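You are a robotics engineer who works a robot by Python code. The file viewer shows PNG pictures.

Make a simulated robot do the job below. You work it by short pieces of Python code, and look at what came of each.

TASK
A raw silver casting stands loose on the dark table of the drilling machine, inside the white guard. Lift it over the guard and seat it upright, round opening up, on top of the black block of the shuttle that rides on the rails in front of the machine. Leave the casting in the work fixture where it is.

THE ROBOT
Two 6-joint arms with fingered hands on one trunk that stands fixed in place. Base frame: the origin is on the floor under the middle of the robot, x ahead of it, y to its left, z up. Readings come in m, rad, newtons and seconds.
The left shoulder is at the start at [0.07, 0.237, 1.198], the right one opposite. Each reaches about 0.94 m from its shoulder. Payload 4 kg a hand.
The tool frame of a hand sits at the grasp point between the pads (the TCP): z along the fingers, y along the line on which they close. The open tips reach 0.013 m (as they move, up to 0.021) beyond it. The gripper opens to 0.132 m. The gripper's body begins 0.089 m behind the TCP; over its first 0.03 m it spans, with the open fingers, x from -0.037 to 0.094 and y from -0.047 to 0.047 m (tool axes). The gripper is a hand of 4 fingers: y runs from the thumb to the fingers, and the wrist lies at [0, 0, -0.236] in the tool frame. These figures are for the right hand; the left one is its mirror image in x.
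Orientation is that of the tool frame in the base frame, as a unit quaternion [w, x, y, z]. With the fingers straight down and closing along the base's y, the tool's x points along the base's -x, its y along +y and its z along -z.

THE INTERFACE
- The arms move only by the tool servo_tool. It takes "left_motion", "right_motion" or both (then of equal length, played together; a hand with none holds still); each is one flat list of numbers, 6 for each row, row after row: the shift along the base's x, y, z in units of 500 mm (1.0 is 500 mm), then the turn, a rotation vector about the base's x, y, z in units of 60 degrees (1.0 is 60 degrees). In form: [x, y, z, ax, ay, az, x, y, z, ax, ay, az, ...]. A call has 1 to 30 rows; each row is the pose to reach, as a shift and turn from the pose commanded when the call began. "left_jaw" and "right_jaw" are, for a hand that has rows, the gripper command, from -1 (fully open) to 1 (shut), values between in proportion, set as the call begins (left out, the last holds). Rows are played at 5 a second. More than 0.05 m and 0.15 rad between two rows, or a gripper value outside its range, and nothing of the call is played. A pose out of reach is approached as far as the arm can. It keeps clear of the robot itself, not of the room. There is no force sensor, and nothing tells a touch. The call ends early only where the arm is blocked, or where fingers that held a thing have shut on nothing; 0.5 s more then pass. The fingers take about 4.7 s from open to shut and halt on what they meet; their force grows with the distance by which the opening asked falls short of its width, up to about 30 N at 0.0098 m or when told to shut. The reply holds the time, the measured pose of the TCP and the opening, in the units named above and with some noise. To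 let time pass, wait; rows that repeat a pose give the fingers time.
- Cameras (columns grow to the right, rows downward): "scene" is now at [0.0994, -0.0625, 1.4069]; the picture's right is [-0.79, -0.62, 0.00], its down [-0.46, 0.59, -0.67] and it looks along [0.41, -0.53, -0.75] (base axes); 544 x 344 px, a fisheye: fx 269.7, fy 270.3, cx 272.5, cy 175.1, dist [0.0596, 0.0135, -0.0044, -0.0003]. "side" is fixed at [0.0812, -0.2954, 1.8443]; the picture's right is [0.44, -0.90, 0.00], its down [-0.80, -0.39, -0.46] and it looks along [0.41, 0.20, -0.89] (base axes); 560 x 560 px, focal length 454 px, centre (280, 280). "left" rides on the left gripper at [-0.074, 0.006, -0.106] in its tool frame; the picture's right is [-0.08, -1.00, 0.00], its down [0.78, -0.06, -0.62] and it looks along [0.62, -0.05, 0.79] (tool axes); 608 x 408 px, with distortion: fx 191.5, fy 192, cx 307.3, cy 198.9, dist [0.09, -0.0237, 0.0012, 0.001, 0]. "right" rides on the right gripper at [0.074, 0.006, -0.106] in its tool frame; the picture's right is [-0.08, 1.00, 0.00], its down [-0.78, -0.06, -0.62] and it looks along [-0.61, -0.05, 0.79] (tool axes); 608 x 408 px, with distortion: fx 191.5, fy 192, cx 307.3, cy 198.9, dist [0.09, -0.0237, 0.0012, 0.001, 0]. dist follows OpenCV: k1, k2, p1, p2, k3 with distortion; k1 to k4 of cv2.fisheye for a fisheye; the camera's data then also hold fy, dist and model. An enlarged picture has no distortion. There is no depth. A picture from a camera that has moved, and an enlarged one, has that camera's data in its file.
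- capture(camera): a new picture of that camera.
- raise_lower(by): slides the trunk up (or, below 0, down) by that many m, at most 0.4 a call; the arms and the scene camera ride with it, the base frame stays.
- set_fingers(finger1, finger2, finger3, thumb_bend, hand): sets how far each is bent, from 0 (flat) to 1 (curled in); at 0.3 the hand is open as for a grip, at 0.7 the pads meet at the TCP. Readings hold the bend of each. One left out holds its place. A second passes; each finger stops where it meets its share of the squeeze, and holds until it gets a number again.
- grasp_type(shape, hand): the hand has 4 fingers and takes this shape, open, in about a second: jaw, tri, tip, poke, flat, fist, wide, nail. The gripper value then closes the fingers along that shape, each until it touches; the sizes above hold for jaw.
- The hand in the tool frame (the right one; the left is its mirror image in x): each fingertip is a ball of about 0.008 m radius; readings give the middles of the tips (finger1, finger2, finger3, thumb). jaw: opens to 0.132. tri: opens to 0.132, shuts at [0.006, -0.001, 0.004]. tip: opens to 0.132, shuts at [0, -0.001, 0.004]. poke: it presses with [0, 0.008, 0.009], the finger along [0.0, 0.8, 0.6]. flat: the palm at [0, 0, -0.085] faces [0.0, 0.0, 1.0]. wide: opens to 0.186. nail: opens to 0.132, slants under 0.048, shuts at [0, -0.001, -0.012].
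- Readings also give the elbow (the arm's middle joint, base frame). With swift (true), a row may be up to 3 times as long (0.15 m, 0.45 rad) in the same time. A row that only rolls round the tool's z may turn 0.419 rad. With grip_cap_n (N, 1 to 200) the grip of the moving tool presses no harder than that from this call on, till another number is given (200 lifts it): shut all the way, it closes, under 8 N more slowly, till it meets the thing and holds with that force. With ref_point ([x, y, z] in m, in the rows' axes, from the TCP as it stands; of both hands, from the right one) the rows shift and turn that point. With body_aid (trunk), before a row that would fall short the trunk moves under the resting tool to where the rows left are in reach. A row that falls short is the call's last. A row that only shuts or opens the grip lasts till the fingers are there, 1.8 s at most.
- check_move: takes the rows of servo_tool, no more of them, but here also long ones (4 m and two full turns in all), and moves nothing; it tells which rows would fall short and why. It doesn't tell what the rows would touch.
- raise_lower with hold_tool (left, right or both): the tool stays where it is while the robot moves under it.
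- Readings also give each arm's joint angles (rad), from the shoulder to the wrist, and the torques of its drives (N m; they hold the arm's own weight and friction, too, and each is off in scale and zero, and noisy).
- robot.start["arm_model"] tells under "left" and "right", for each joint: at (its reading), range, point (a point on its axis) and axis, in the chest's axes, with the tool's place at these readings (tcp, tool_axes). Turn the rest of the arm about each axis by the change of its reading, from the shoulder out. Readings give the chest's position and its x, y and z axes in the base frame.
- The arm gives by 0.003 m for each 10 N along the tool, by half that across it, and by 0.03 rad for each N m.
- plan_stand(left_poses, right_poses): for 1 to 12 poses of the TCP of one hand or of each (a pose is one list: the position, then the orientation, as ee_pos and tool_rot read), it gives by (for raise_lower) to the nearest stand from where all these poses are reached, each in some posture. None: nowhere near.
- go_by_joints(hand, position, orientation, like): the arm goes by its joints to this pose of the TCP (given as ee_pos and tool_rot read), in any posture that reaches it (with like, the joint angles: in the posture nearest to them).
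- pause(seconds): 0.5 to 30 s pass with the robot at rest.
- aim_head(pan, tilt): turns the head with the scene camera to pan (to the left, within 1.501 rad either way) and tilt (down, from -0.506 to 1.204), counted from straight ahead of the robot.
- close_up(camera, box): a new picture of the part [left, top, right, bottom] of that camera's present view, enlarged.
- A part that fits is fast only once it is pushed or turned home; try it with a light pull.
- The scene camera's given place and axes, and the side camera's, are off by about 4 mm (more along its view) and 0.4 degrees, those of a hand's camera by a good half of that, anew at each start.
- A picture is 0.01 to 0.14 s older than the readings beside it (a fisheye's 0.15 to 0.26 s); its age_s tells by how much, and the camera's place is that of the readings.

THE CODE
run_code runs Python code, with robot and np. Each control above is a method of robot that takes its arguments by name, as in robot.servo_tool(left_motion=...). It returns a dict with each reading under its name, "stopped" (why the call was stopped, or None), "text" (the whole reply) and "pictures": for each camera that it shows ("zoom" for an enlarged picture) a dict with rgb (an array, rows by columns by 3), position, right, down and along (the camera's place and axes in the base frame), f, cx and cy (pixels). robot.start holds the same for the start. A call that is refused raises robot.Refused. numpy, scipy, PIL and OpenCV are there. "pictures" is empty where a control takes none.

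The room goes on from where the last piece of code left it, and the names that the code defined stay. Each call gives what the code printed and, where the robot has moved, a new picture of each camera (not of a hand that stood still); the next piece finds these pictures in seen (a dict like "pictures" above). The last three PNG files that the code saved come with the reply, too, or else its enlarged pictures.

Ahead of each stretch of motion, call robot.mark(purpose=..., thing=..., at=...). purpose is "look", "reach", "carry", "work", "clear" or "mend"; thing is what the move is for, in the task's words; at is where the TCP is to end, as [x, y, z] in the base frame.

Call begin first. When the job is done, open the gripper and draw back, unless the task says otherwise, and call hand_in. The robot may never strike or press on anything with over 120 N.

Request:
begin()

```text
The code runs in /workdir/runs/start0.
t: 0.0
left_ee_pos: [0.4354, 0.3695, 1.0807]
left_tool_rot: [0.001, 0.0, 1.0, -0.001]
left_width: 0.1317
left_shape: jaw
left_bend: [0.3, 0.3, 0.3, 0.3]
left_fingertips: [[-0.0236, 0.0739, 0.0052], [0.0006, 0.0741, 0.0048], [0.0228, 0.074, 0.0057], [-0.0002, -0.0759, 0.0034]]
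left_joint angles: [-0.145, 2.48, 0.0, 2.087, 2.354, -1.033, 1.932]
left_joint torques: [9.51, 9.63, 0.02, -5.52, 0.01, -0.02, 0.0]
left_elbow: [0.1416, 0.4581, 1.4727]
right_ee_pos: [0.4392, -0.502, 1.1283]
right_tool_rot: [0.0, 0.0, 1.0, 0.001]
right_width: 0.132
right_shape: jaw
right_bend: [0.3, 0.3, 0.3, 0.3]
right_fingertips: [[0.0226, 0.0746, 0.0053], [0.0004, 0.0749, 0.0055], [-0.0225, 0.0737, 0.0049], [0.0, -0.0747, 0.0041]]
right_joint angles: [0.021, 2.108, 0.0, 1.806, -1.042, 1.471, 1.773]
right_joint torques: [9.37, 15.24, 1.81, -3.42, 0.11, -0.26, 0.23]
right_elbow: [0.0988, -0.5436, 1.3875]
trunk travel left (down, up): [-0.681, 0.259]
chest position: [-0.0002, 0.0006, 1.198]
chest axes: [[1.0, -0.0001, -0.0003], [0.0001, 1.0, 0.0], [0.0003, 0.0, 1.0]]
head pan, tilt: [-0.906, 0.841]
at 0 s; pictures: scene, right, left, side
```

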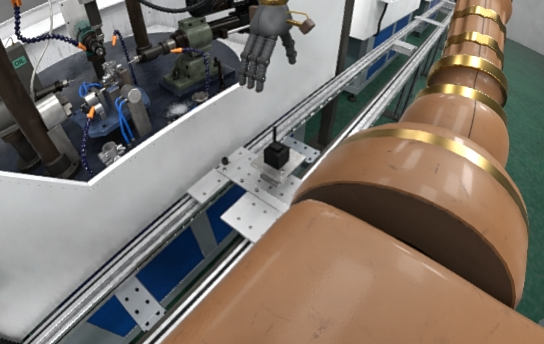

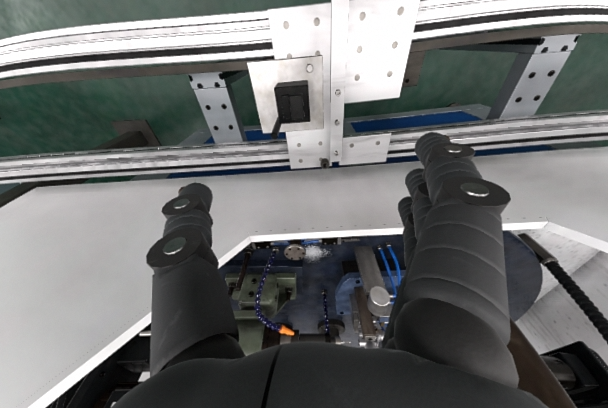

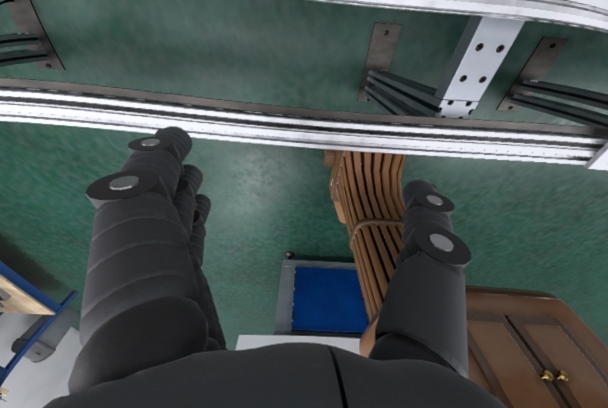

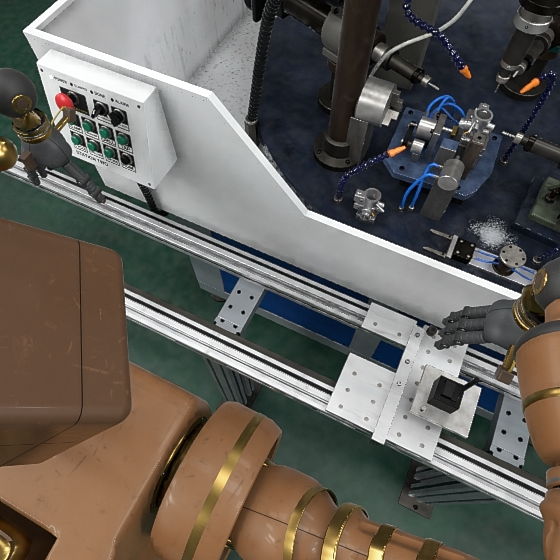

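```python
from PIL import Image
import cv2, json
print(robot.start.keys())
print(json.dumps(robot.start['arm_model'],default=lambda o:np.array(o).tolist()))
for k,p in robot.start['pictures'].items():
    print(k,{a:b for a,b in p.items() if a!='rgb'})
z1=robot.close_up(camera='side',box=[330,165,410,245])['pictures']['zoom']
z2=robot.close_up(camera='side',box=[400,345,500,445])['pictures']['zoom']
z3=robot.close_up(camera='scene',box=[80,125,140,185])['pictures']['zoom']
for z in (z1,z2,z3): print({a:b for a,b in z.items() if a!='rgb'},z['rgb'].shape)
```

```text
dict_keys(['stopped', 'text', 't', 'left_ee_pos', 'left_tool_rot', 'left_width', 'left_shape', 'left_bend', 'left_fingertips', 'left_joint angles', 'left_joint torques', 'left_elbow', 'right_ee_pos', 'right_tool_rot', 'right_width', 'right_shape', 'right_bend', 'right_fingertips', 'right_joint angles', 'right_joint torques', 'right_elbow', 'trunk travel left (down, up)', 'chest position', 'chest axes', 'head pan, tilt', 'pictures', 'arm_model'])
{"left": {"at": [-0.14539, 2.47924, 0.0, 2.08794, 2.35462, -1.03393, 1.93278], "range": [[-1.15192, 2.96706], [-0.40143, 2.56563], [0.0, 0.0], [0.03491, 2.51327], [-2.86234, 2.86234], [-2.00713, 2.00713], [-3.00197, 3.00197]], "point": [[0.0697, 0.1638, 0.0003], [0.0697, 0.2367, 0.0003], [0.082, 0.3029, 0.0842], [0.1415, 0.4571, 0.2754], [0.2478, 0.4406, 0.2384], [0.4344, 0.37, 0.1196], [0.4344, 0.37, 0.0646]], "axis": [[0.0, -1.0, 0.0], [0.9895, 0.0, -0.1447], [0.0, 0.0, 0.0], [-0.089, 0.7886, -0.6085], [-0.8036, 0.3041, 0.5116], [-0.3539, -0.9353, -0.0001], [0.0001, -0.0001, 1.0]], "slides": [false, false, false, false, false, false, false], "tcp": [0.4344, 0.37, -0.1167], "tool_axes": [[-1.0, -0.0002, 0.0001], [-0.0002, 1.0, 0.0001], [-0.0001, 0.0001, -1.0]]}, "right":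 {"at": [0.02059, 2.10801, 0.0, 1.80659, -1.04161, 1.47096, 1.77413], "range": [[-1.15192, 2.96706], [-0.40143, 2.56563], [0.0, 0.0], [0.03491, 2.51327], [-2.86234, 2.86234], [-2.00713, 2.00713], [-3.00197, 3.00197]], "point": [[0.0697, -0.1638, 0.0003], [0.0697, -0.2367, 0.0003], [0.0685, -0.3291, 0.0553], [0.0971, -0.5446, 0.1843], [0.2106, -0.5488, 0.1892], [0.437, -0.5022, 0.1661], [0.4371, -0.5022, 0.1111]], "axis": [[0.0, -1.0, 0.0], [-0.9998, 0.0, -0.0208], [0.0, 0.0, 0.0], [-0.0179, 0.5118, 0.8589], [0.9746, 0.2007, -0.0993], [-0.2017, 0.9794, -0.0001], [0.0004, 0.0, -1.0]], "slides": [false, false, false, false, false, false, false], "tcp": [0.4371, -0.5022, -0.0703], "tool_axes": [[-1.0, 0.0002, -0.0004], [0.0002, 1.0, 0.0], [0.0004, 0.0, -1.0]]}}
scene {'position': array([ 0.0994, -0.0625,  1.4069]), 'right': array([-7.872e-01, -6.167e-01,  2.000e-04]), 'down': array([-0.4597,  0.5866, -0.6668]), 'along': array([ 0.4111, -0.525 , -0.7453]), 'f': 269.7, 'cx': 272.5, 'cy': 175.1, 'fy': 270.3, 'dist': array([ 0.0596,  0.0135, -0.0044, -0.0003]), 'model': 'fisheye', 'age_s': 0.206}
right {'position': array([ 0.3631, -0.4962,  1.2319]), 'right': array([7.73e-02, 9.97e-01, 8.00e-04]), 'down': array([ 0.7849, -0.0613,  0.6166]), 'along': array([ 0.6148, -0.047 , -0.7873]), 'f': 191.5, 'cx': 307.3, 'cy': 198.9, 'fy': 192.0, 'dist': array([ 0.09  , -0.0237,  0.0012,  0.001 ,  0.    ]), 'model': 'radial', 'age_s': 0.037}
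left {'position': array([0.5089, 0.3765, 1.1856]), 'right': array([ 0.0785, -0.9969, -0.0015]), 'down': array([-0.7849, -0.0627,  0.6164]), 'along': array([-0.6147, -0.0473, -0.7874]), 'f': 191.5, 'cx': 307.3, 'cy': 198.9, 'fy': 192.0, 'dist': array([ 0.09  , -0.0237,  0.0012,  0.001 ,  0.    ]), 'model': 'radial', 'age_s': 0.027}
side {'position': array([ 0.0812, -0.2954,  1.8443]), 'right': array([ 0.4374, -0.8992,  0.    ]), 'down': array([-0.8005, -0.3894, -0.4555]), 'along': array([ 0.4096,  0.1993, -0.8902]), 'f': 453.9, 'cx': 280.0, 'cy': 280.0, 'age_s': 0.061}
{'position': array([ 0.0812, -0.2954,  1.8443]), 'right': array([ 0.4374, -0.8992,  0.    ]), 'down': array([-0.8005, -0.3894, -0.4555]), 'along': array([ 0.4096,  0.1993, -0.8902]), 'f': 3177.6, 'cx': -350.0, 'cy': 805.0, 'age_s': 0.061} (560, 560, 3)
{'position': array([ 0.0812, -0.2954,  1.8443]), 'right': array([ 0.4374, -0.8992,  0.    ]), 'down': array([-0.8005, -0.3894, -0.4555]), 'along': array([ 0.4096,  0.1993, -0.8902]), 'f': 2542.1, 'cx': -672.0, 'cy': -364.0, 'age_s': 0.061} (560, 560, 3)
{'position': array([ 0.0994, -0.0625,  1.4069]), 'right': array([-7.872e-01, -6.167e-01,  2.000e-04]), 'down': array([-0.4597,  0.5866, -0.6668]), 'along': array([ 0.4111, -0.525 , -0.7453]), 'f': 1742.8, 'cx': 1460.8, 'cy': 424.2, 'age_s': 0.206} (544, 544, 3)
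at 0 s; pictures: 002_zoom.png, 003_zoom.png, 004_zoom.png
```

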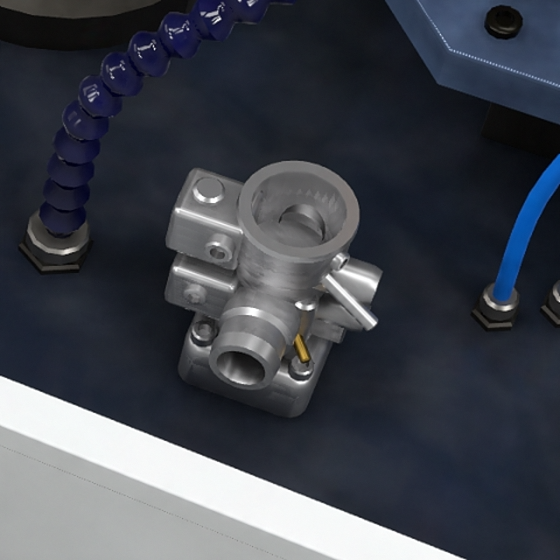

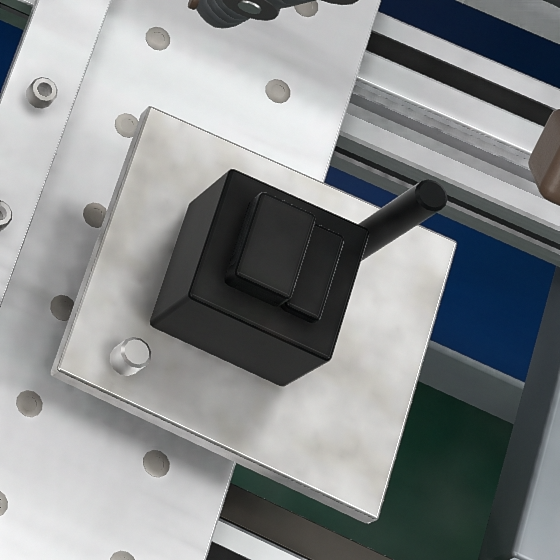

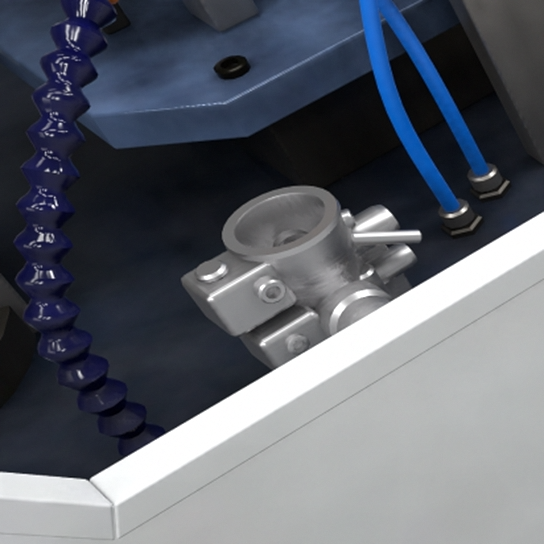

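```python
z4=robot.close_up(camera='scene',box=[245,120,315,190])['pictures']['zoom']
z5=robot.close_up(camera='right',box=[245,55,335,145])['pictures']['zoom']
z6=robot.close_up(camera='side',box=[280,60,540,320])['pictures']['zoom']
for z in (z4,z5,z6): print({a:b for a,b in z.items() if a!='rgb'},z['rgb'].shape)
```

```text
{'position': array([ 0.0994, -0.0625,  1.4069]), 'right': array([-7.872e-01, -6.167e-01,  2.000e-04]), 'down': array([-0.4597,  0.5866, -0.6668]), 'along': array([ 0.4111, -0.525 , -0.7453]), 'f': 2029.4, 'cx': 214.2, 'cy': 426.2, 'age_s': 0.206} (544, 544, 3)
{'position': array([ 0.3631, -0.4962,  1.2319]), 'right': array([7.73e-02, 9.97e-01, 8.00e-04]), 'down': array([ 0.7849, -0.0613,  0.6166]), 'along': array([ 0.6148, -0.047 , -0.7873]), 'f': 921.1, 'cx': 385.7, 'cy': 664.6, 'age_s': 0.037} (410, 608, 3)
{'position': array([ 0.0812, -0.2954,  1.8443]), 'right': array([ 0.4374, -0.8992,  0.    ]), 'down': array([-0.8005, -0.3894, -0.4555]), 'along': array([ 0.4096,  0.1993, -0.8902]), 'f': 977.7, 'cx': 0.0, 'cy': 473.8, 'age_s': 0.061} (560, 560, 3)
at 0 s; pictures: 005_zoom.png, 006_zoom.png, 007_zoom.png
```

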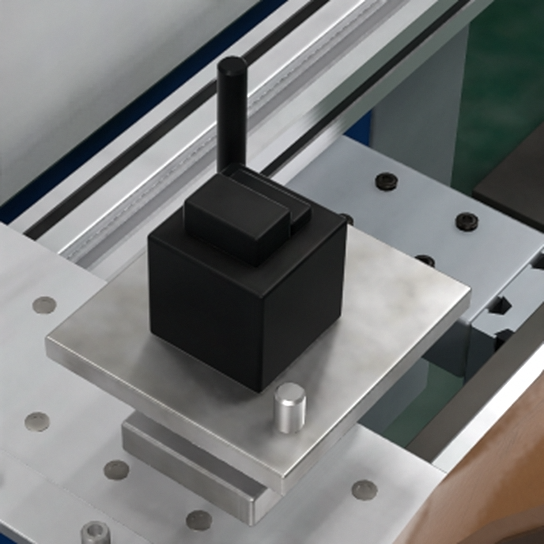

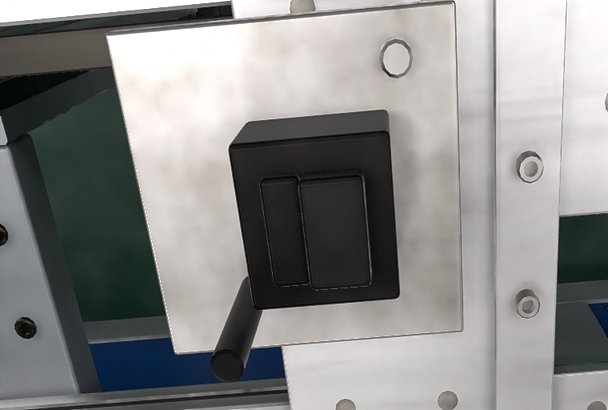

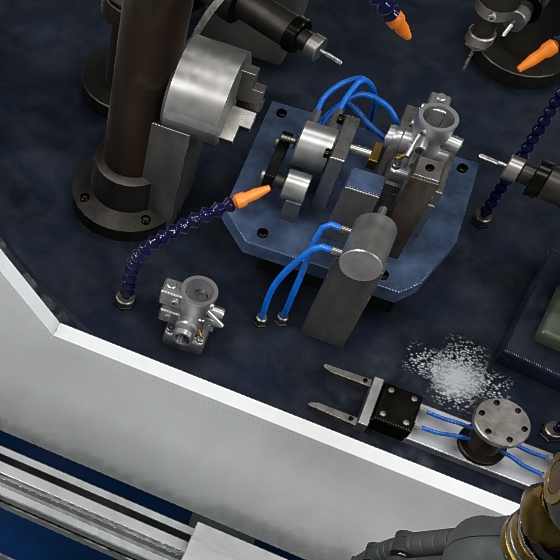

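```python
def ray(p,u,v):
    fx=p['f'];fy=p.get('fy',fx)
    K=np.array([[fx,0,p['cx']],[0,fy,p['cy']],[0,0,1.]])
    pt=np.array([[[u,v]]],float)
    if p.get('model')=='fisheye':
        x,y=cv2.fisheye.undistortPoints(pt,K,np.array(p['dist']))[0,0]
    elif p.get('dist') is not None:
        x,y=cv2.undistortPointsIter(pt,K,np.array(p['dist']),None,None,(cv2.TERM_CRITERIA_COUNT|cv2.TERM_CRITERIA_EPS,100,1e-9))[0,0]
    else:
        x,y=(u-p['cx'])/fx,(v-p['cy'])/fy
    d=np.array(p['along'])+x*np.array(p['right'])+y*np.array(p['down'])
    return np.array(p['position']),d/np.linalg.norm(d)
def tri(*obs):
    A=np.zeros((3,3));b=np.zeros(3);rs=[]
    for p,u,v in obs:
        o,d=ray(p,u,v);M=np.eye(3)-np.outer(d,d);A+=M;b+=M@o;rs.append((o,d,M))
    X=np.linalg.solve(A,b)
    return X.round(4),[round(float(np.linalg.norm(M@(X-o))),4) for o,d,M in rs]
def onz(p,u,v,z):
    o,d=ray(p,u,v);return (o+d*(z-o[2])/d[2]).round(4)
def proj(p,X):
    X=np.atleast_2d(np.array(X,float))-np.array(p['position'])
    c=np.stack([X@np.array(p['right']),X@np.array(p['down']),X@np.array(p['along'])],1)
    fx=p['f'];fy=p.get('fy',fx)
    K=np.array([[fx,0,p['cx']],[0,fy,p['cy']],[0,0,1.]])
    if p.get('model')=='fisheye':
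        return cv2.fisheye.projectPoints(c[None],np.zeros(3),np.zeros(3),K,np.array(p['dist']))[0][0]
    D=np.array(p['dist']) if p.get('dist') is not None else np.zeros(5)
    return cv2.projectPoints(c,np.zeros(3),np.zeros(3),K,D)[0][:,0]
print('rim centre',tri((z1,299,210),(z3,281,222)))
print('boss cap',tri((z1,208,188),(z3,210,269)))
print('lever end',tri((z1,373,324),(z3,420,237)))
print('side screw',tri((z1,217,253),(z3,273,292)))
print('hose foot1',tri((z1,498,300),(z3,456,213)))
print('bolt',tri((z1,503,20),(z3,231,65)))
print('--block')
print('pin top',tri((z2,431,194),(z4,232,64),(z5,227,365)))
print('corner x- y+',tri((z2,189,296),(z4,262,296),(z5,389,131)))
print('corner x- y-',tri((z2,331,360),(z4,347,219),(z5,229,146)))
print('corner x+ y+',tri((z2,230,169),(z4,148,235),(z5,399,297)))
print('corner x+ y-',tri((z2,368,229),(z5,254,309)))
print('pad x+ y+',tri((z2,260,192),(z4,185,199),(z5,372,285)))
print('pad x- y+',tri((z2,235,272),(z4,256,239),(z5,363,176)))
print('pad x- y-',tri((z2,291,297),(z4,290,209),(z5,300,181)))
print('pad x+ y-',tri((z2,317,216),(z4,219,173),(z5,311,289)))
print('pad2 x- y-',tri((z2,320,315),(z4,311,205),(z5,261,179)))
print('pad2 x+ y-',tri((z2,345,236),(z4,240,167),(z5,275,285)))
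print('plate x- y+',tri((z2,58,369),(z4,283,478),(z5,454,3)))
print('plate x+ y+',tri((z2,150,107),(z4,46,336),(z5,463,330)))
print('plate x- y-',tri((z2,378,518),(z4,471,289),(z5,107,36)))
S=robot.start['pictures']
print('guard corner',tri((z6,60,324),(z3,91,481)),tri((z6,54,336),(z3,115,505)))
```

```text
rim centre (array([ 0.8301, -0.1922,  0.9165]), [0.0013, 0.0013])
boss cap (array([ 0.824 , -0.1593,  0.9174]), [0.001, 0.001])
lever end (array([ 0.8162, -0.2323,  0.8874]), [0.0007, 0.0007])
side screw (array([ 0.8079, -0.1711,  0.905 ]), [0.0012, 0.0012])
hose foot1 (array([ 0.8855, -0.2686,  0.8387]), [0.0009, 0.0009])
bolt (array([ 0.939 , -0.2304,  0.925 ]), [0.0013, 0.0013])
--block
pin top (array([ 0.4751, -0.5557,  0.9207]), [0.0029, 0.0017, 0.0043])
corner x- y+ (array([ 0.4148, -0.4956,  0.8796]), [0.003, 0.0012, 0.0038])
corner x- y- (array([ 0.4149, -0.5497,  0.8798]), [0.0027, 0.0011, 0.0037])
corner x+ y+ (array([ 0.4693, -0.4959,  0.8781]), [0.0032, 0.0017, 0.004])
corner x+ y- (array([ 0.4726, -0.5525,  0.8671]), [0.0037, 0.0037])
pad x+ y+ (array([ 0.4587, -0.505 ,  0.8961]), [0.0032, 0.0013, 0.0036])
pad x- y+ (array([ 0.425 , -0.505 ,  0.8957]), [0.0031, 0.0012, 0.004])
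pad x- y- (array([ 0.4248, -0.5258,  0.8961]), [0.0028, 0.0012, 0.0039])
pad x+ y- (array([ 0.4594, -0.5268,  0.8941]), [0.0029, 0.0012, 0.0038])
pad2 x- y- (array([ 0.4248, -0.5392,  0.8891]), [0.0034, 0.001, 0.0043])
pad2 x+ y- (array([ 0.4588, -0.5397,  0.8887]), [0.003, 0.0014, 0.0041])
plate x- y+ (array([ 0.3843, -0.4696,  0.8222]), [0.0032, 0.0009, 0.0038])
plate x+ y+ (array([ 0.502 , -0.4695,  0.8233]), [0.0029, 0.002, 0.0041])
plate x- y- (array([ 0.3834, -0.5961,  0.8265]), [0.0027, 0.0007, 0.0033])
guard corner (array([ 0.6804, -0.0759,  0.9666]), [0.0016, 0.0016]) (array([ 0.6632, -0.0763,  0.9668]), [0.002, 0.002])
at 0 s; pictures: none, as the robot has not moved
```

```python
z7=robot.close_up(camera='scene',box=[225,0,325,100])['pictures']['zoom']
z8=robot.close_up(camera='scene',box=[30,40,190,200])['pictures']['zoom']
z9=robot.close_up(camera='side',box=[435,85,515,165])['pictures']['zoom']
```

```text
at 0 s; pictures: 008_zoom.png, 009_zoom.png, 010_zoom.png
```

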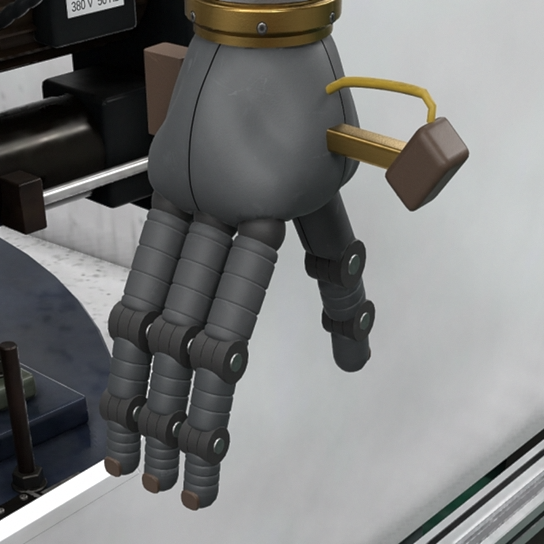

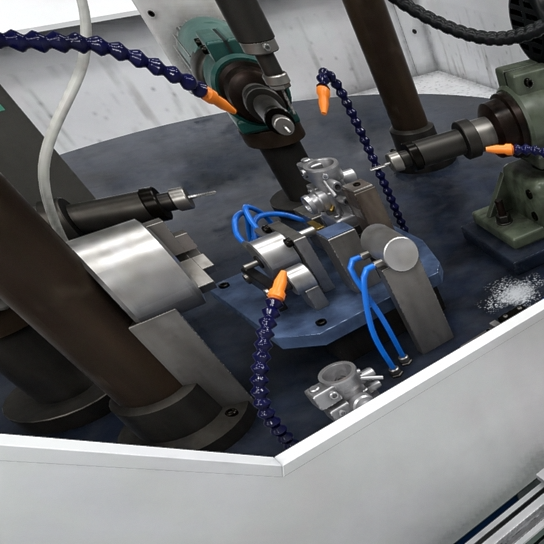

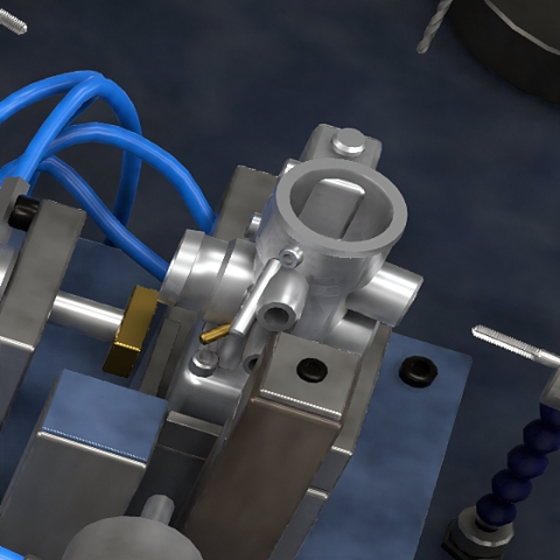

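```python
def show(p,box=None,scale=2,name='a.png',pts=None,gamma=1.0,grid=None,lines=None):
    im=p['rgb']
    if gamma!=1.0: im=(255*(im/255.)**gamma).astype(np.uint8)
    if box is None: box=[0,0,im.shape[1],im.shape[0]]
    im=np.ascontiguousarray(im[box[1]:box[3],box[0]:box[2]])
    im=cv2.resize(im,None,fx=scale,fy=scale,interpolation=cv2.INTER_CUBIC)
    f=lambda q:(int(round((q[0]-box[0]+.5)*scale-.5)),int(round((q[1]-box[1]+.5)*scale-.5)))
    if pts is not None:
        for q in proj(p,pts): cv2.circle(im,f(q),2,(255,0,0),-1)
    if lines is not None:
        for L in lines:
            q=proj(p,L)
            for a,b in zip(q[:-1],q[1:]): cv2.line(im,f(a),f(b),(255,0,0),1,cv2.LINE_AA)
    if grid:
        for u in range((box[0]//grid+1)*grid,box[2],grid):
            x=f((u,0))[0];cv2.line(im,(x,0),(x,8),(255,255,0),1);cv2.putText(im,str(u),(x-12,20),0,0.4,(255,255,0))
        for v in range((box[1]//grid+1)*grid,box[3],grid):
            y=f((0,v))[1];cv2.line(im,(0,y),(8,y),(255,255,0),1);cv2.putText(im,str(v),(10,y+4),0,0.4,(255,255,0))
    Image.fromarray(im).save(name)
for u,v in [(238,205),(359,215),(302,160),(296,261)]: print('rim',onz(z1,u,v,0.9165))
for u,v in [(192,168),(174,207),(238,228),(243,182)]: print('sideblock top',onz(z1,u,v,0.914))
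print('hose foot base',tri((z1,494,329),(z3,470,232)), tri((z1,473,318),(z3,453,237)))
for z in (0.82,0.83):
    for u,v in [(181,382),(298,418),(200,393),(280,416)]: print('base',onz(z1,u,v,z))
print('nozzle tip',tri((z6,269,189),(z8,284,272)))
print('nozzle base',tri((z6,236,202),(z8,276,296)))
print('hose foot',onz(z1,56,248,0.83))
print('cyl top',tri((z6,361,264),(z8,401,253)))
print('blue hose tops',tri((z6,330,228),(z8,357,259)),tri((z6,325,248),(z8,372,265)))
print('plate corner',tri((z6,243,253),(z8,254,347)))
print('chuck jaw',tri((z6,253,114),(z8,214,283)))
print('guard top pts',onz(z6,60,324,0.9667),onz(z6,510,501,0.9667),onz(z6,505,513,0.9667),onz(z6,0,250,0.9667))
show(z1,[140,130,420,440],3,'a.png',grid=20,gamma=0.8)
show(z3,[160,160,440,380],3,'b.png',grid=20,gamma=0.8)
```

```text
rim [ 0.8215 -0.1726  0.9165]
rim [ 0.8365 -0.2137  0.9165]
rim [ 0.8509 -0.1863  0.9165]
rim [ 0.8072 -0.2004  0.9165]
sideblock top [ 0.8319 -0.151   0.914 ]
sideblock top [ 0.8125 -0.1517  0.914 ]
sideblock top [ 0.8138 -0.176   0.914 ]
sideblock top [ 0.8341 -0.1701  0.914 ]
hose foot base (array([ 0.8826, -0.2704,  0.8264]), [0.0022, 0.0022]) (array([ 0.8805, -0.2616,  0.8306]), [0.002, 0.002])
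base [ 0.8088 -0.1708  0.82  ]
base [ 0.8129 -0.2177  0.82  ]
base [ 0.8072 -0.1794  0.82  ]
base [ 0.8107 -0.2111  0.82  ]
base [ 0.8017 -0.1721  0.83  ]
base [ 0.8058 -0.2184  0.83  ]
base [ 0.8001 -0.1805  0.83  ]
base [ 0.8036 -0.2119  0.83  ]
nozzle tip (array([ 0.9193, -0.2222,  1.014 ]), [0.0019, 0.0019])
nozzle base (array([ 0.8939, -0.1947,  1.0042]), [0.0013, 0.0013])
hose foot [ 0.8395 -0.1043  0.83  ]
cyl top (array([ 0.8745, -0.347 ,  0.9991]), [0.0011, 0.0011])
blue hose tops (array([ 0.9079, -0.302 ,  0.9991]), [0.0003, 0.0003]) (array([ 0.877 , -0.3058,  1.    ]), [0.0, 0.0])
plate corner (array([ 0.9178, -0.1825,  0.9271]), [0.0412, 0.0412])
chuck jaw (array([ 1.0694, -0.1652,  0.9682]), [0.0034, 0.0034])
guard top pts [ 0.6793 -0.0774  0.9667] [ 0.6795 -0.5681  0.9667] [ 0.6641 -0.5666  0.9667] [0.7432 0.0267 0.9667]
at 0 s; pictures: a.png, b.png
```

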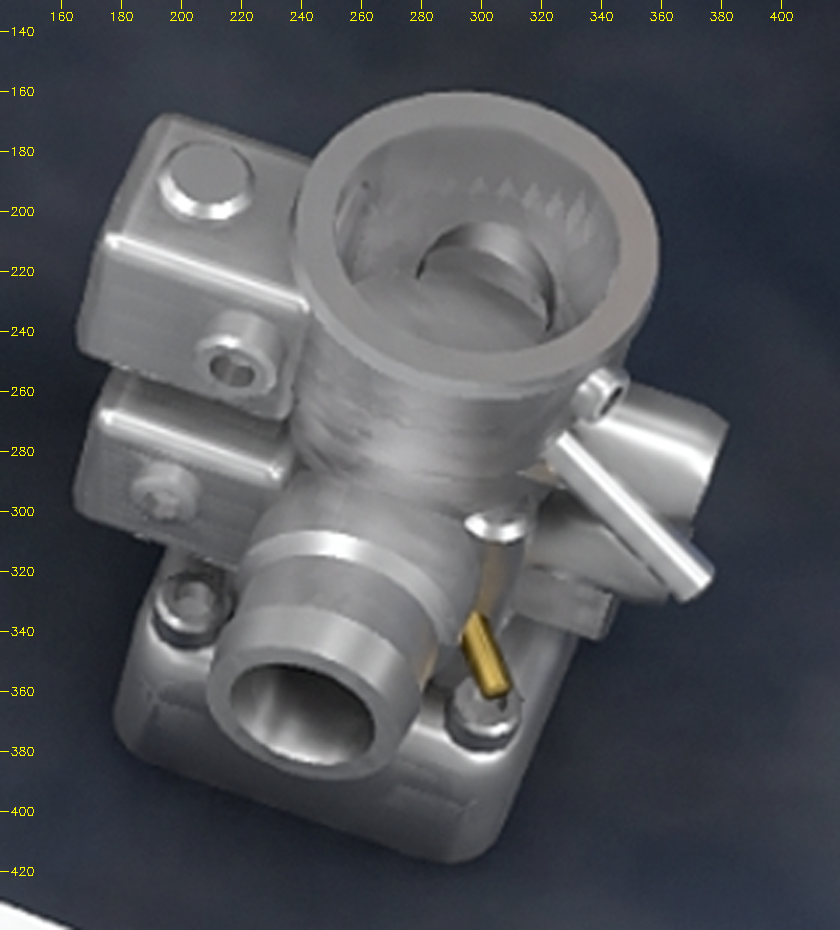

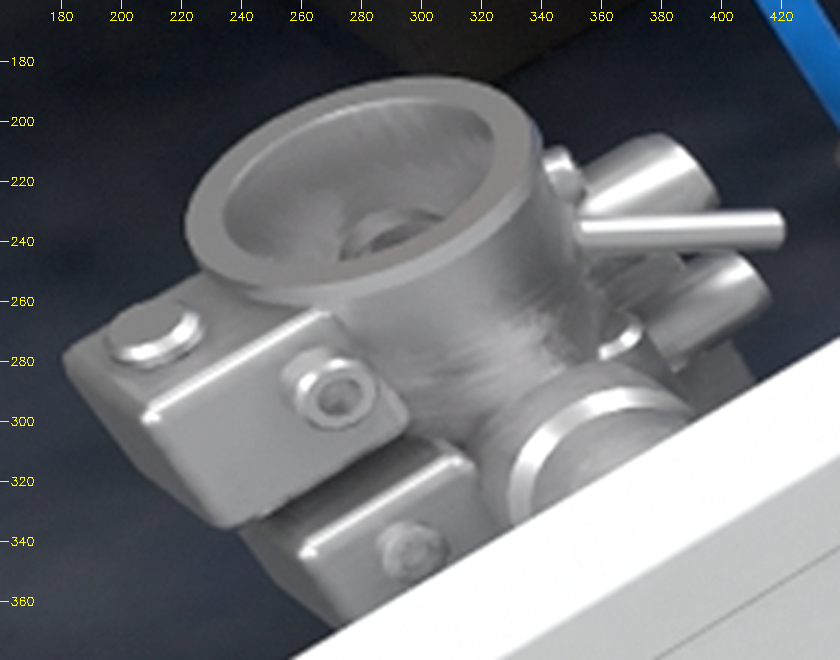

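```python
h1=robot.close_up(camera='side',box=[325,130,425,230])['pictures']['zoom']
h2=robot.close_up(camera='scene',box=[62,90,152,180])['pictures']['zoom']
show(h1,None,1.6,'a.png',grid=40,gamma=0.6)
show(h2,None,1.6,'b.png',grid=40,gamma=0.6)
```

```text
at 0 s; pictures: a.png, b.png
```

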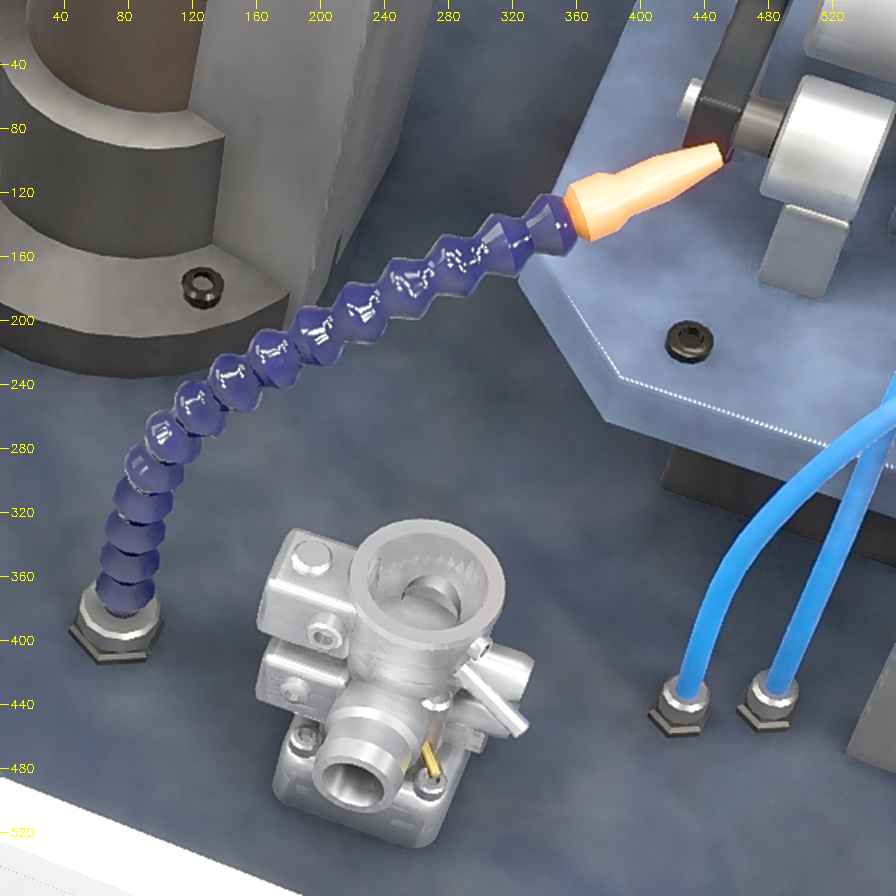

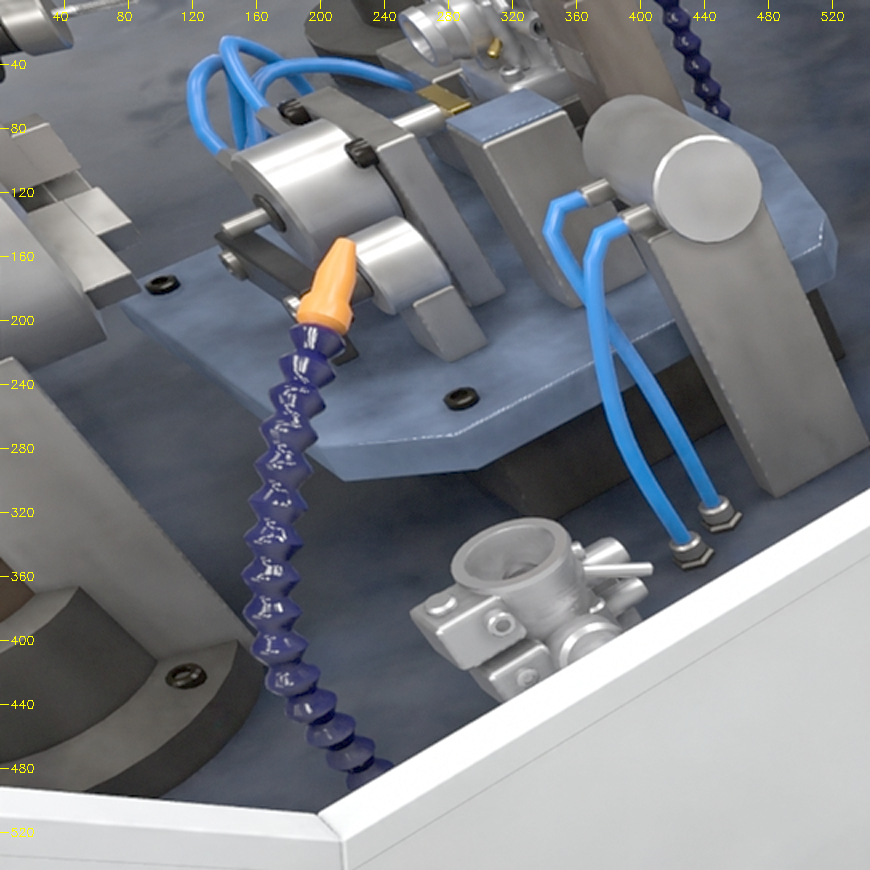

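```python
A=[(552,225),(507,245),(460,266),(412,289),(365,312),(320,335),(276,358),(236,382),(201,408),(173,437),(154,468),(143,500),(135,532),(130,564),(126,594)]
B=[(318,342),(307,372),(297,402),(289,433),(283,466),(278,501),(273,538),(271,576),(272,612),(278,647),(291,678),(311,706),(331,731),(351,754),(371,776)]
hose=[]
for a,b in zip(A,B):
    X,e=tri((h1,a[0]/1.6,a[1]/1.6),(h2,b[0]/1.6,b[1]/1.6));hose.append(X);print(X,e)
hose=np.array(hose)
T=lambda a,b: tri((h1,a[0]/1.6,a[1]/1.6),(h2,b[0]/1.6,b[1]/1.6))
print('plate corners',T((620,376),(459,439)),T((530,243),(321,447)))
print('col foot bolt',T((202,284),(185,674)))
print('post foot',T((848,752),(776,497)))
print('blue foot',T((684,697),(687,544)),T((774,690),(715,505)))
T2=lambda a,b: tri((z1,140+a[0]/3,130+a[1]/3),(z3,160+b[0]/3,160+b[1]/3))
print('blk corner',T2((112,240),(150,417)),T2((305,305),(328,315)))
print('low blk corner',T2((105,415),(308,552)),T2((280,472),(455,460)))
print('lever',T2((560,440),(583,233)),T2((697,590),(778,229)))
print('rim',T2((478,237),(362,183)))
print('small screw',T2((607,397),(570,170)))
print('pin head',T2((497,520),(615,335)))
from scipy.spatial.transform import Rotation as Rot
def Rq(q): return Rot.from_quat([q[1],q[2],q[3],q[0]])
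def qR(R):
    q=R.as_quat();return [float(q[3]),float(q[0]),float(q[1]),float(q[2])]
R0=Rq([0,0,1,0])
def Rg(yaw,tilt,flip):
    return Rot.from_euler('z',yaw,degrees=True)*Rot.from_euler('y',-tilt,degrees=True)*Rot.from_euler('z',flip,degrees=True)*R0
for flip in (0,180):
    for tilt in (12,15,18,20,25,30):
        R=Rg(6,tilt,flip)
        r=robot.plan_stand(right_poses=[[0.828,-0.183,0.905]+qR(R)])
        print(flip,tilt,r['text'])
```

```text
[ 0.8946 -0.1886  0.9961] [0.0013, 0.0013]
[ 0.8887 -0.1788  0.9899] [0.0018, 0.0018]
[ 0.881  -0.1689  0.9847] [0.002, 0.002]
[ 0.8721 -0.1591  0.9798] [0.0021, 0.0021]
[ 0.8643 -0.1495  0.9734] [0.0019, 0.0019]
[ 0.8583 -0.1401  0.9652] [0.0017, 0.0017]
[ 0.8536 -0.1304  0.9555] [0.0015, 0.0015]
[ 0.8505 -0.1214  0.9439] [0.0014, 0.0014]
[ 0.8472 -0.1137  0.9324] [0.0015, 0.0015]
[ 0.8449 -0.1076  0.9193] [0.0017, 0.0017]
[ 0.8431 -0.1042  0.9058] [0.0018, 0.0018]
[ 0.8425 -0.103   0.891 ] [0.0017, 0.0017]
[ 0.8415 -0.1026  0.8771] [0.0017, 0.0017]
[ 0.8408 -0.1029  0.8632] [0.002, 0.002]
[ 0.8409 -0.1033  0.8489] [0.0021, 0.0021]
plate corners (array([ 0.9244, -0.2169,  0.9165]), [0.0005, 0.0005]) (array([ 0.9564, -0.1757,  0.9219]), [0.0015, 0.0015])
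col foot bolt (array([ 0.958 , -0.0802,  0.8553]), [0.0012, 0.0012])
post foot (array([ 0.8949, -0.3199,  0.8308]), [0.0012, 0.0012])
blue foot (array([ 0.8852, -0.269 ,  0.8397]), [0.001, 0.001]) (array([ 0.8976, -0.2926,  0.8422]), [0.001, 0.001])
blk corner (array([ 0.8145, -0.1518,  0.9117]), [0.0012, 0.0012]) (array([ 0.8153, -0.1767,  0.9118]), [0.001, 0.001])
low blk corner (array([ 0.8107, -0.1569,  0.8838]), [0.001, 0.001]) (array([ 0.8127, -0.1793,  0.8832]), [0.0012, 0.0012])
lever (array([ 0.8183, -0.2105,  0.9013]), [0.0011, 0.0011]) (array([ 0.8142, -0.2322,  0.8889]), [0.0012, 0.0012])
rim (array([ 0.8301, -0.1923,  0.9171]), [0.0012, 0.0012])
small screw (array([ 0.8203, -0.214 ,  0.9097]), [0.0013, 0.0013])
pin head (array([ 0.8156, -0.2063,  0.886 ]), [0.0012, 0.0012])
0 12 by: None
0 15 by: None
0 18 by: None
0 20 by: None
0 25 by: 0.0
0 30 by: -0.1
180 12 by: None
180 15 by: None
180 18 by: None
180 20 by: None
180 25 by: 0.0
180 30 by: -0.1
at 0 s; pictures: scene, side
```

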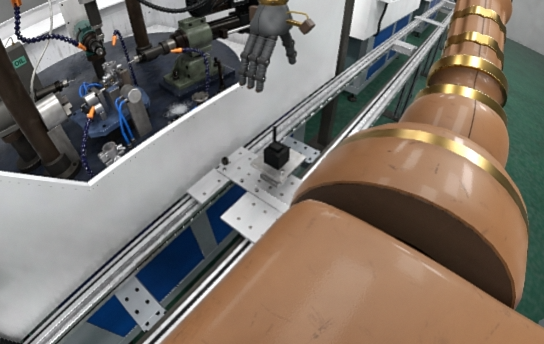

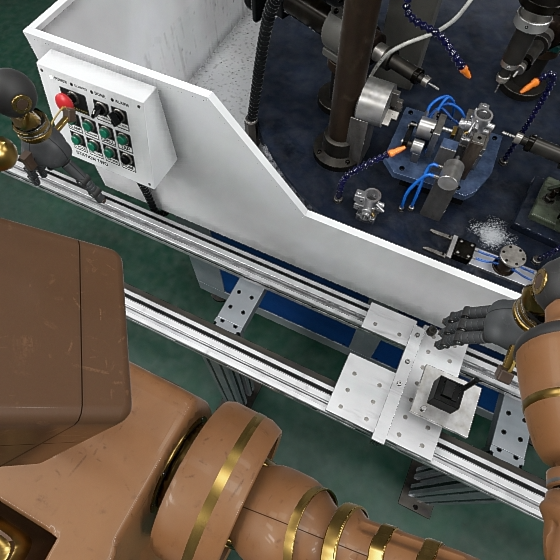

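```python
from scipy.optimize import least_squares
AM=robot.start['arm_model']['right']
at=np.array(AM['at']);PT=np.array(AM['point']);AX=np.array(AM['axis']);RG=np.array(AM['range'])
def fk(q,cz=1.198):
    R=np.eye(3);t=np.zeros(3);pts=[]
    for i in range(7):
        pts.append(R@PT[i]+t)
        if np.linalg.norm(AX[i])<.5: continue
        Ri=Rot.from_rotvec(AX[i]/np.linalg.norm(AX[i])*(q[i]-at[i])).as_matrix()
        t=t+R@(PT[i]-Ri@PT[i]);R=R@Ri
    c=np.array([0,0,cz])
    return R@np.array(AM['tcp'])+t+c, Rot.from_matrix(R@np.array(AM['tool_axes']).T), np.array(pts)+c
idx=[0,1,3,4,5,6]
def ik(p,R,q0,cz=1.198):
    def f(x):
        q=np.zeros(7);q[idx]=x;pp,RR,_=fk(q,cz)
        return np.r_[pp-p,0.3*(RR*R.inv()).as_rotvec()]
    x0=np.clip(np.array(q0)[idx],RG[idx,0]+1e-4,RG[idx,1]-1e-4)
    s=least_squares(f,x0,bounds=(RG[idx,0],RG[idx,1]))
    q=np.zeros(7);q[idx]=s.x
    return q,np.linalg.norm(s.fun)
def allik(p,R,cz=1.198,n=30):
    out=[];rng=np.random.default_rng(0)
    for k in range(n):
        q,e=ik(np.array(p),R,rng.uniform(RG[:,0],RG[:,1]),cz)
        if e<1e-3 and not any(np.abs(q-o).max()<0.05 for o in out): out.append(q)
    return out
np.set_printoptions(precision=4,suppress=True,linewidth=160)
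for name,p,R in [('grasp23',[0.828,-0.183,0.905],Rg(5,23,180)),('grasp25',[0.828,-0.183,0.905],Rg(5,25,180)),('grasp30',[0.828,-0.183,0.905],Rg(5,30,180)),('pre',[0.76,-0.189,1.05],Rg(5,25,180)),('place-90',[0.451,-0.522,0.96],Rg(-90,25,180)),('place0',[0.442,-0.513,0.96],Rg(0,25,180))]:
    print(name)
    for q in allik(p,R): print('  ',q,'elbow',fk(q)[2][3],'wrist',fk(q)[2][5])
    print('  ',robot.plan_stand(right_poses=[list(p)+qR(R)])['text'])
for t in (21,22,23,24,26,27,28): print(t,robot.plan_stand(right_poses=[[0.828,-0.183,0.905]+qR(Rg(5,t,180))])['text'])
```

```text
grasp23
   [ 1.0805 -0.0731  0.      0.771  -0.0228 -1.4514  1.5391] elbow [ 0.3997 -0.2105  1.0576] wrist [ 0.736  -0.1911  1.1226]
   by: None
grasp25
   [ 1.0422 -0.0738  0.      0.8367 -0.0239 -1.4439  1.5368] elbow [ 0.3941 -0.2103  1.0451] wrist [ 0.7285 -0.1917  1.1193]
   by: 0.0
grasp30
   [ 0.958  -0.0753  0.      0.9724 -0.0249 -1.4084  1.531 ] elbow [ 0.38   -0.2097  1.0184] wrist [ 0.7103 -0.1933  1.1097]
   by: -0.1
pre
   [ 1.0489 -0.0812  0.      1.2969 -0.0312 -1.9107  1.528 ] elbow [ 0.3949 -0.2076  1.0473] wrist [ 0.6605 -0.1977  1.2643]
   by: 0.0
place-90
   [-0.4612  2.2448  0.      2.0232 -1.5903  1.1155  0.7049] elbow [ 0.1972 -0.5167  1.3847] wrist [ 0.4509 -0.4221  1.1742]
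   [-0.4619  2.2456  0.      2.0228  1.5518 -1.1146 -2.4368] elbow [ 0.1974 -0.5165  1.3848] wrist [ 0.4511 -0.422   1.1742]
   by: 0.0
place0
   by: -0.3
21 by: None
22 by: None
23 by: None
24 by: -0.1
26 by: 0.0
27 by: 0.0
28 by: 0.0
at 0 s; pictures: scene, side
```

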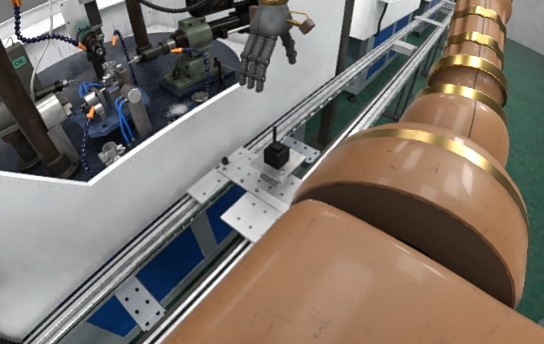

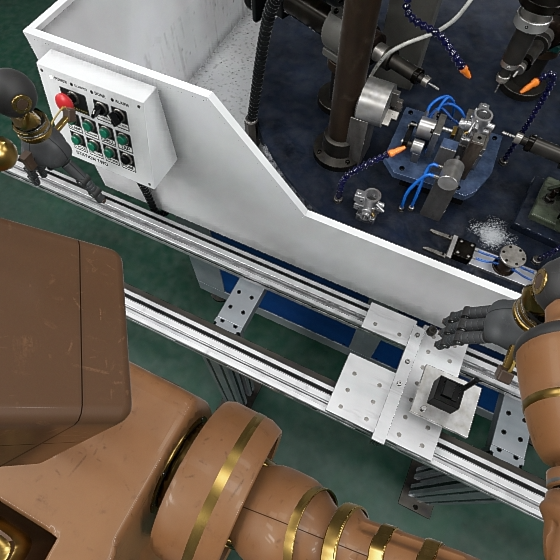

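```python
qg=np.array([1.04,-0.07,0,0.84,-0.02,-1.44,1.54])
for dz in (0,0.05,0.1,0.15,0.2,0.25):
    cz=1.198+dz
    print('dz',dz)
    for tilt in (22,25):
        q,e=ik(np.array([0.828,-0.183,0.905]),Rg(5,tilt,180),qg,cz);print('  grasp',tilt,q,round(e,4))
    q,e=ik(np.array([0.76,-0.19,1.09]),Rg(5,25,180),qg,cz);print('  top',q,round(e,4))
    for yaw in (0,-90):
        for z in (1.04,0.96):
            q,e=ik(np.array([0.446,-0.52,z]),Rg(yaw,25,180),[0.3,0.7,0,1.8,0,-1.5,1.5],cz);print('  place',yaw,z,q,round(e,4),fk(q,cz)[2][3])
```

```text
dz 0
  grasp 22 [ 1.1012 -0.0727  0.      0.7347 -0.0222 -1.4532  1.5403] 0.0
  grasp 25 [ 1.0422 -0.0738  0.      0.8367 -0.0239 -1.4439  1.5368] 0.0
  top [ 1.1302 -0.0775  0.      1.266  -0.0244 -1.9611  1.532 ] 0.0
  place 0 1.04 [ 0.2155  1.5706  0.      1.9542  1.4993 -1.4979  1.9611] 0.0641 [ 0.1002 -0.5951  1.2049]
  place 0 0.96 [-0.0431  1.5706  0.      1.9658  1.3878 -1.2692  2.0048] 0.0694 [ 0.1009 -0.5951  1.1969]
  place -90 1.04 [ 0.3873  1.1892  0.      1.8712  0.8749 -2.0071  3.002 ] 0.1131 [ 0.149  -0.5693  1.0865]
  place -90 0.96 [ 0.2924  0.9414  0.      1.8731  0.5464 -2.0071  3.002 ] 0.0933 [ 0.1604 -0.5264  1.0053]
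dz 0.05
  grasp 22 [ 1.068  -0.071   0.      0.6532 -0.0228 -1.3386  1.54  ] 0.0
  grasp 25 [ 1.0035 -0.0719  0.      0.7643 -0.0243 -1.3329  1.5361] 0.0
  top [ 1.0294 -0.0794  0.      1.3027 -0.0304 -1.897   1.5263] 0.0
  place 0 1.04 [ 0.0557  1.5706  0.      1.9639  1.4326 -1.3607  1.987 ] 0.0692 [ 0.1009 -0.5951  1.25  ]
  place 0 0.96 [-0.2101  1.5706  0.      1.9615  1.3058 -1.1023  2.0396] 0.0645 [ 0.1002 -0.5951  1.2417]
  place -90 1.04 [ 0.3282  1.0355  0.      1.8712  0.6745 -2.0071  3.002 ] 0.1023 [ 0.1582 -0.545   1.0853]
  place -90 0.96 [ 0.2365  0.7959  0.      1.8734  0.3478 -2.0071  3.002 ] 0.0747 [ 0.1589 -0.4927  1.0119]
dz 0.1
  grasp 22 [ 1.0735 -0.0683  0.      0.4967 -0.0215 -1.1876  1.5414] 0.0
  grasp 25 [ 0.9926 -0.0692  0.      0.6394 -0.0234 -1.1971  1.5368] 0.0
  top [ 0.9383 -0.0801  0.      1.3165 -0.0343 -1.8199  1.5218] 0.0
  place 0 1.04 [-0.1097  1.5706  0.      1.9653  1.3561 -1.2045  2.0179] 0.0682 [ 0.1007 -0.5951  1.2948]
  place 0 0.96 [-0.3763  1.5706  0.      1.9466  1.2148 -0.9211  2.0829] 0.0529 [ 0.0987 -0.5951  1.2868]
  place -90 1.04 [ 0.269   0.8804  0.      1.8742  0.4626 -2.0071  3.002 ] 0.0864 [ 0.1605 -0.513   1.0866]
  place -90 0.96 [ 0.1942  0.6814  0.      1.8583  0.2023 -2.0071  3.002 ] 0.054 [ 0.1541 -0.4624  1.0312]
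dz 0.15
  grasp 22 [ 1.159  -0.0652  0.      0.1782 -0.0169 -0.9467  1.5453] 0.0046
  grasp 25 [ 1.0466 -0.0656  0.      0.3874 -0.02   -0.999   1.5401] 0.0
  top [ 0.8579 -0.0797  0.      1.308  -0.0362 -1.7311  1.5186] 0.0
  place 0 1.04 [-0.277   1.5706  0.      1.9568  1.2704 -1.0312  2.0557] 0.0607 [ 0.0997 -0.5951  1.3397]
  place 0 0.96 [-0.5347  1.5707  0.      1.9222  1.115  -0.7357  2.1389] 0.0344 [ 0.0965 -0.5951  1.3323]
  place -90 1.04 [ 0.2176  0.7459  0.      1.8697  0.2824 -2.0071  3.002 ] 0.0664 [ 0.1571 -0.4799  1.098 ]
  place -90 0.96 [ 0.1684  0.5969  0.      1.824   0.1087 -2.0071  3.002 ] 0.0391 [ 0.1502 -0.4381  1.0613]
dz 0.2
  grasp 22 [ 1.0879 -0.0635  0.      0.1782 -0.0202 -0.8518  1.5438] 0.0198
  grasp 25 [ 1.0781 -0.063   0.      0.1782 -0.0184 -0.8022  1.5419] 0.0125
  top [ 0.7896 -0.078   0.      1.2769 -0.0363 -1.6317  1.5166] 0.0
  place 0 1.04 [-0.4411  1.5707  0.      1.9379  1.176  -0.8465  2.1035] 0.0464 [ 0.0979 -0.5951  1.3849]
  place 0 0.96 [-0.6755  1.5707  0.      1.8924  1.0053 -0.565   2.2126] 0.0092 [ 0.094  -0.5951  1.3787]
  place -90 1.04 [ 0.182   0.6446  0.      1.8467  0.1598 -2.0071  3.002 ] 0.0466 [ 0.1523 -0.452   1.1222]
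  place -90 0.96 [ 0.1299  0.549   0.      1.7516  0.0694 -1.9165  3.002 ] 0.038 [ 0.1403 -0.4237  1.0992]
dz 0.25
  grasp 22 [ 1.0193 -0.0617  0.      0.1782 -0.0229 -0.7589  1.5422] 0.0383
  grasp 25 [ 1.009  -0.0611  0.      0.1783 -0.0208 -0.7085  1.54  ] 0.0316
  top [ 0.735  -0.0754  0.      1.2219 -0.0351 -1.5223  1.5157] 0.0
  place 0 1.04 [-0.5937  1.5707  0.      1.9106  1.0724 -0.6644  2.1659] 0.0251 [ 0.0956 -0.5951  1.4308]
  place 0 0.96 [-0.4693  1.1716  0.      1.8111  0.9345 -0.7855  1.886 ] 0.0 [ 0.0346 -0.5669  1.3099]
  place -90 1.04 [ 0.158   0.5719  0.      1.8026  0.0849 -1.994   3.002 ] 0.0381 [ 0.148  -0.4307  1.1556]
  place -90 0.96 [ 0.0961  0.5132  0.      1.6531  0.051  -1.7833  3.002 ] 0.0372 [ 0.1308 -0.4127  1.1405]
at 0 s; pictures: none, as the robot has not moved
```

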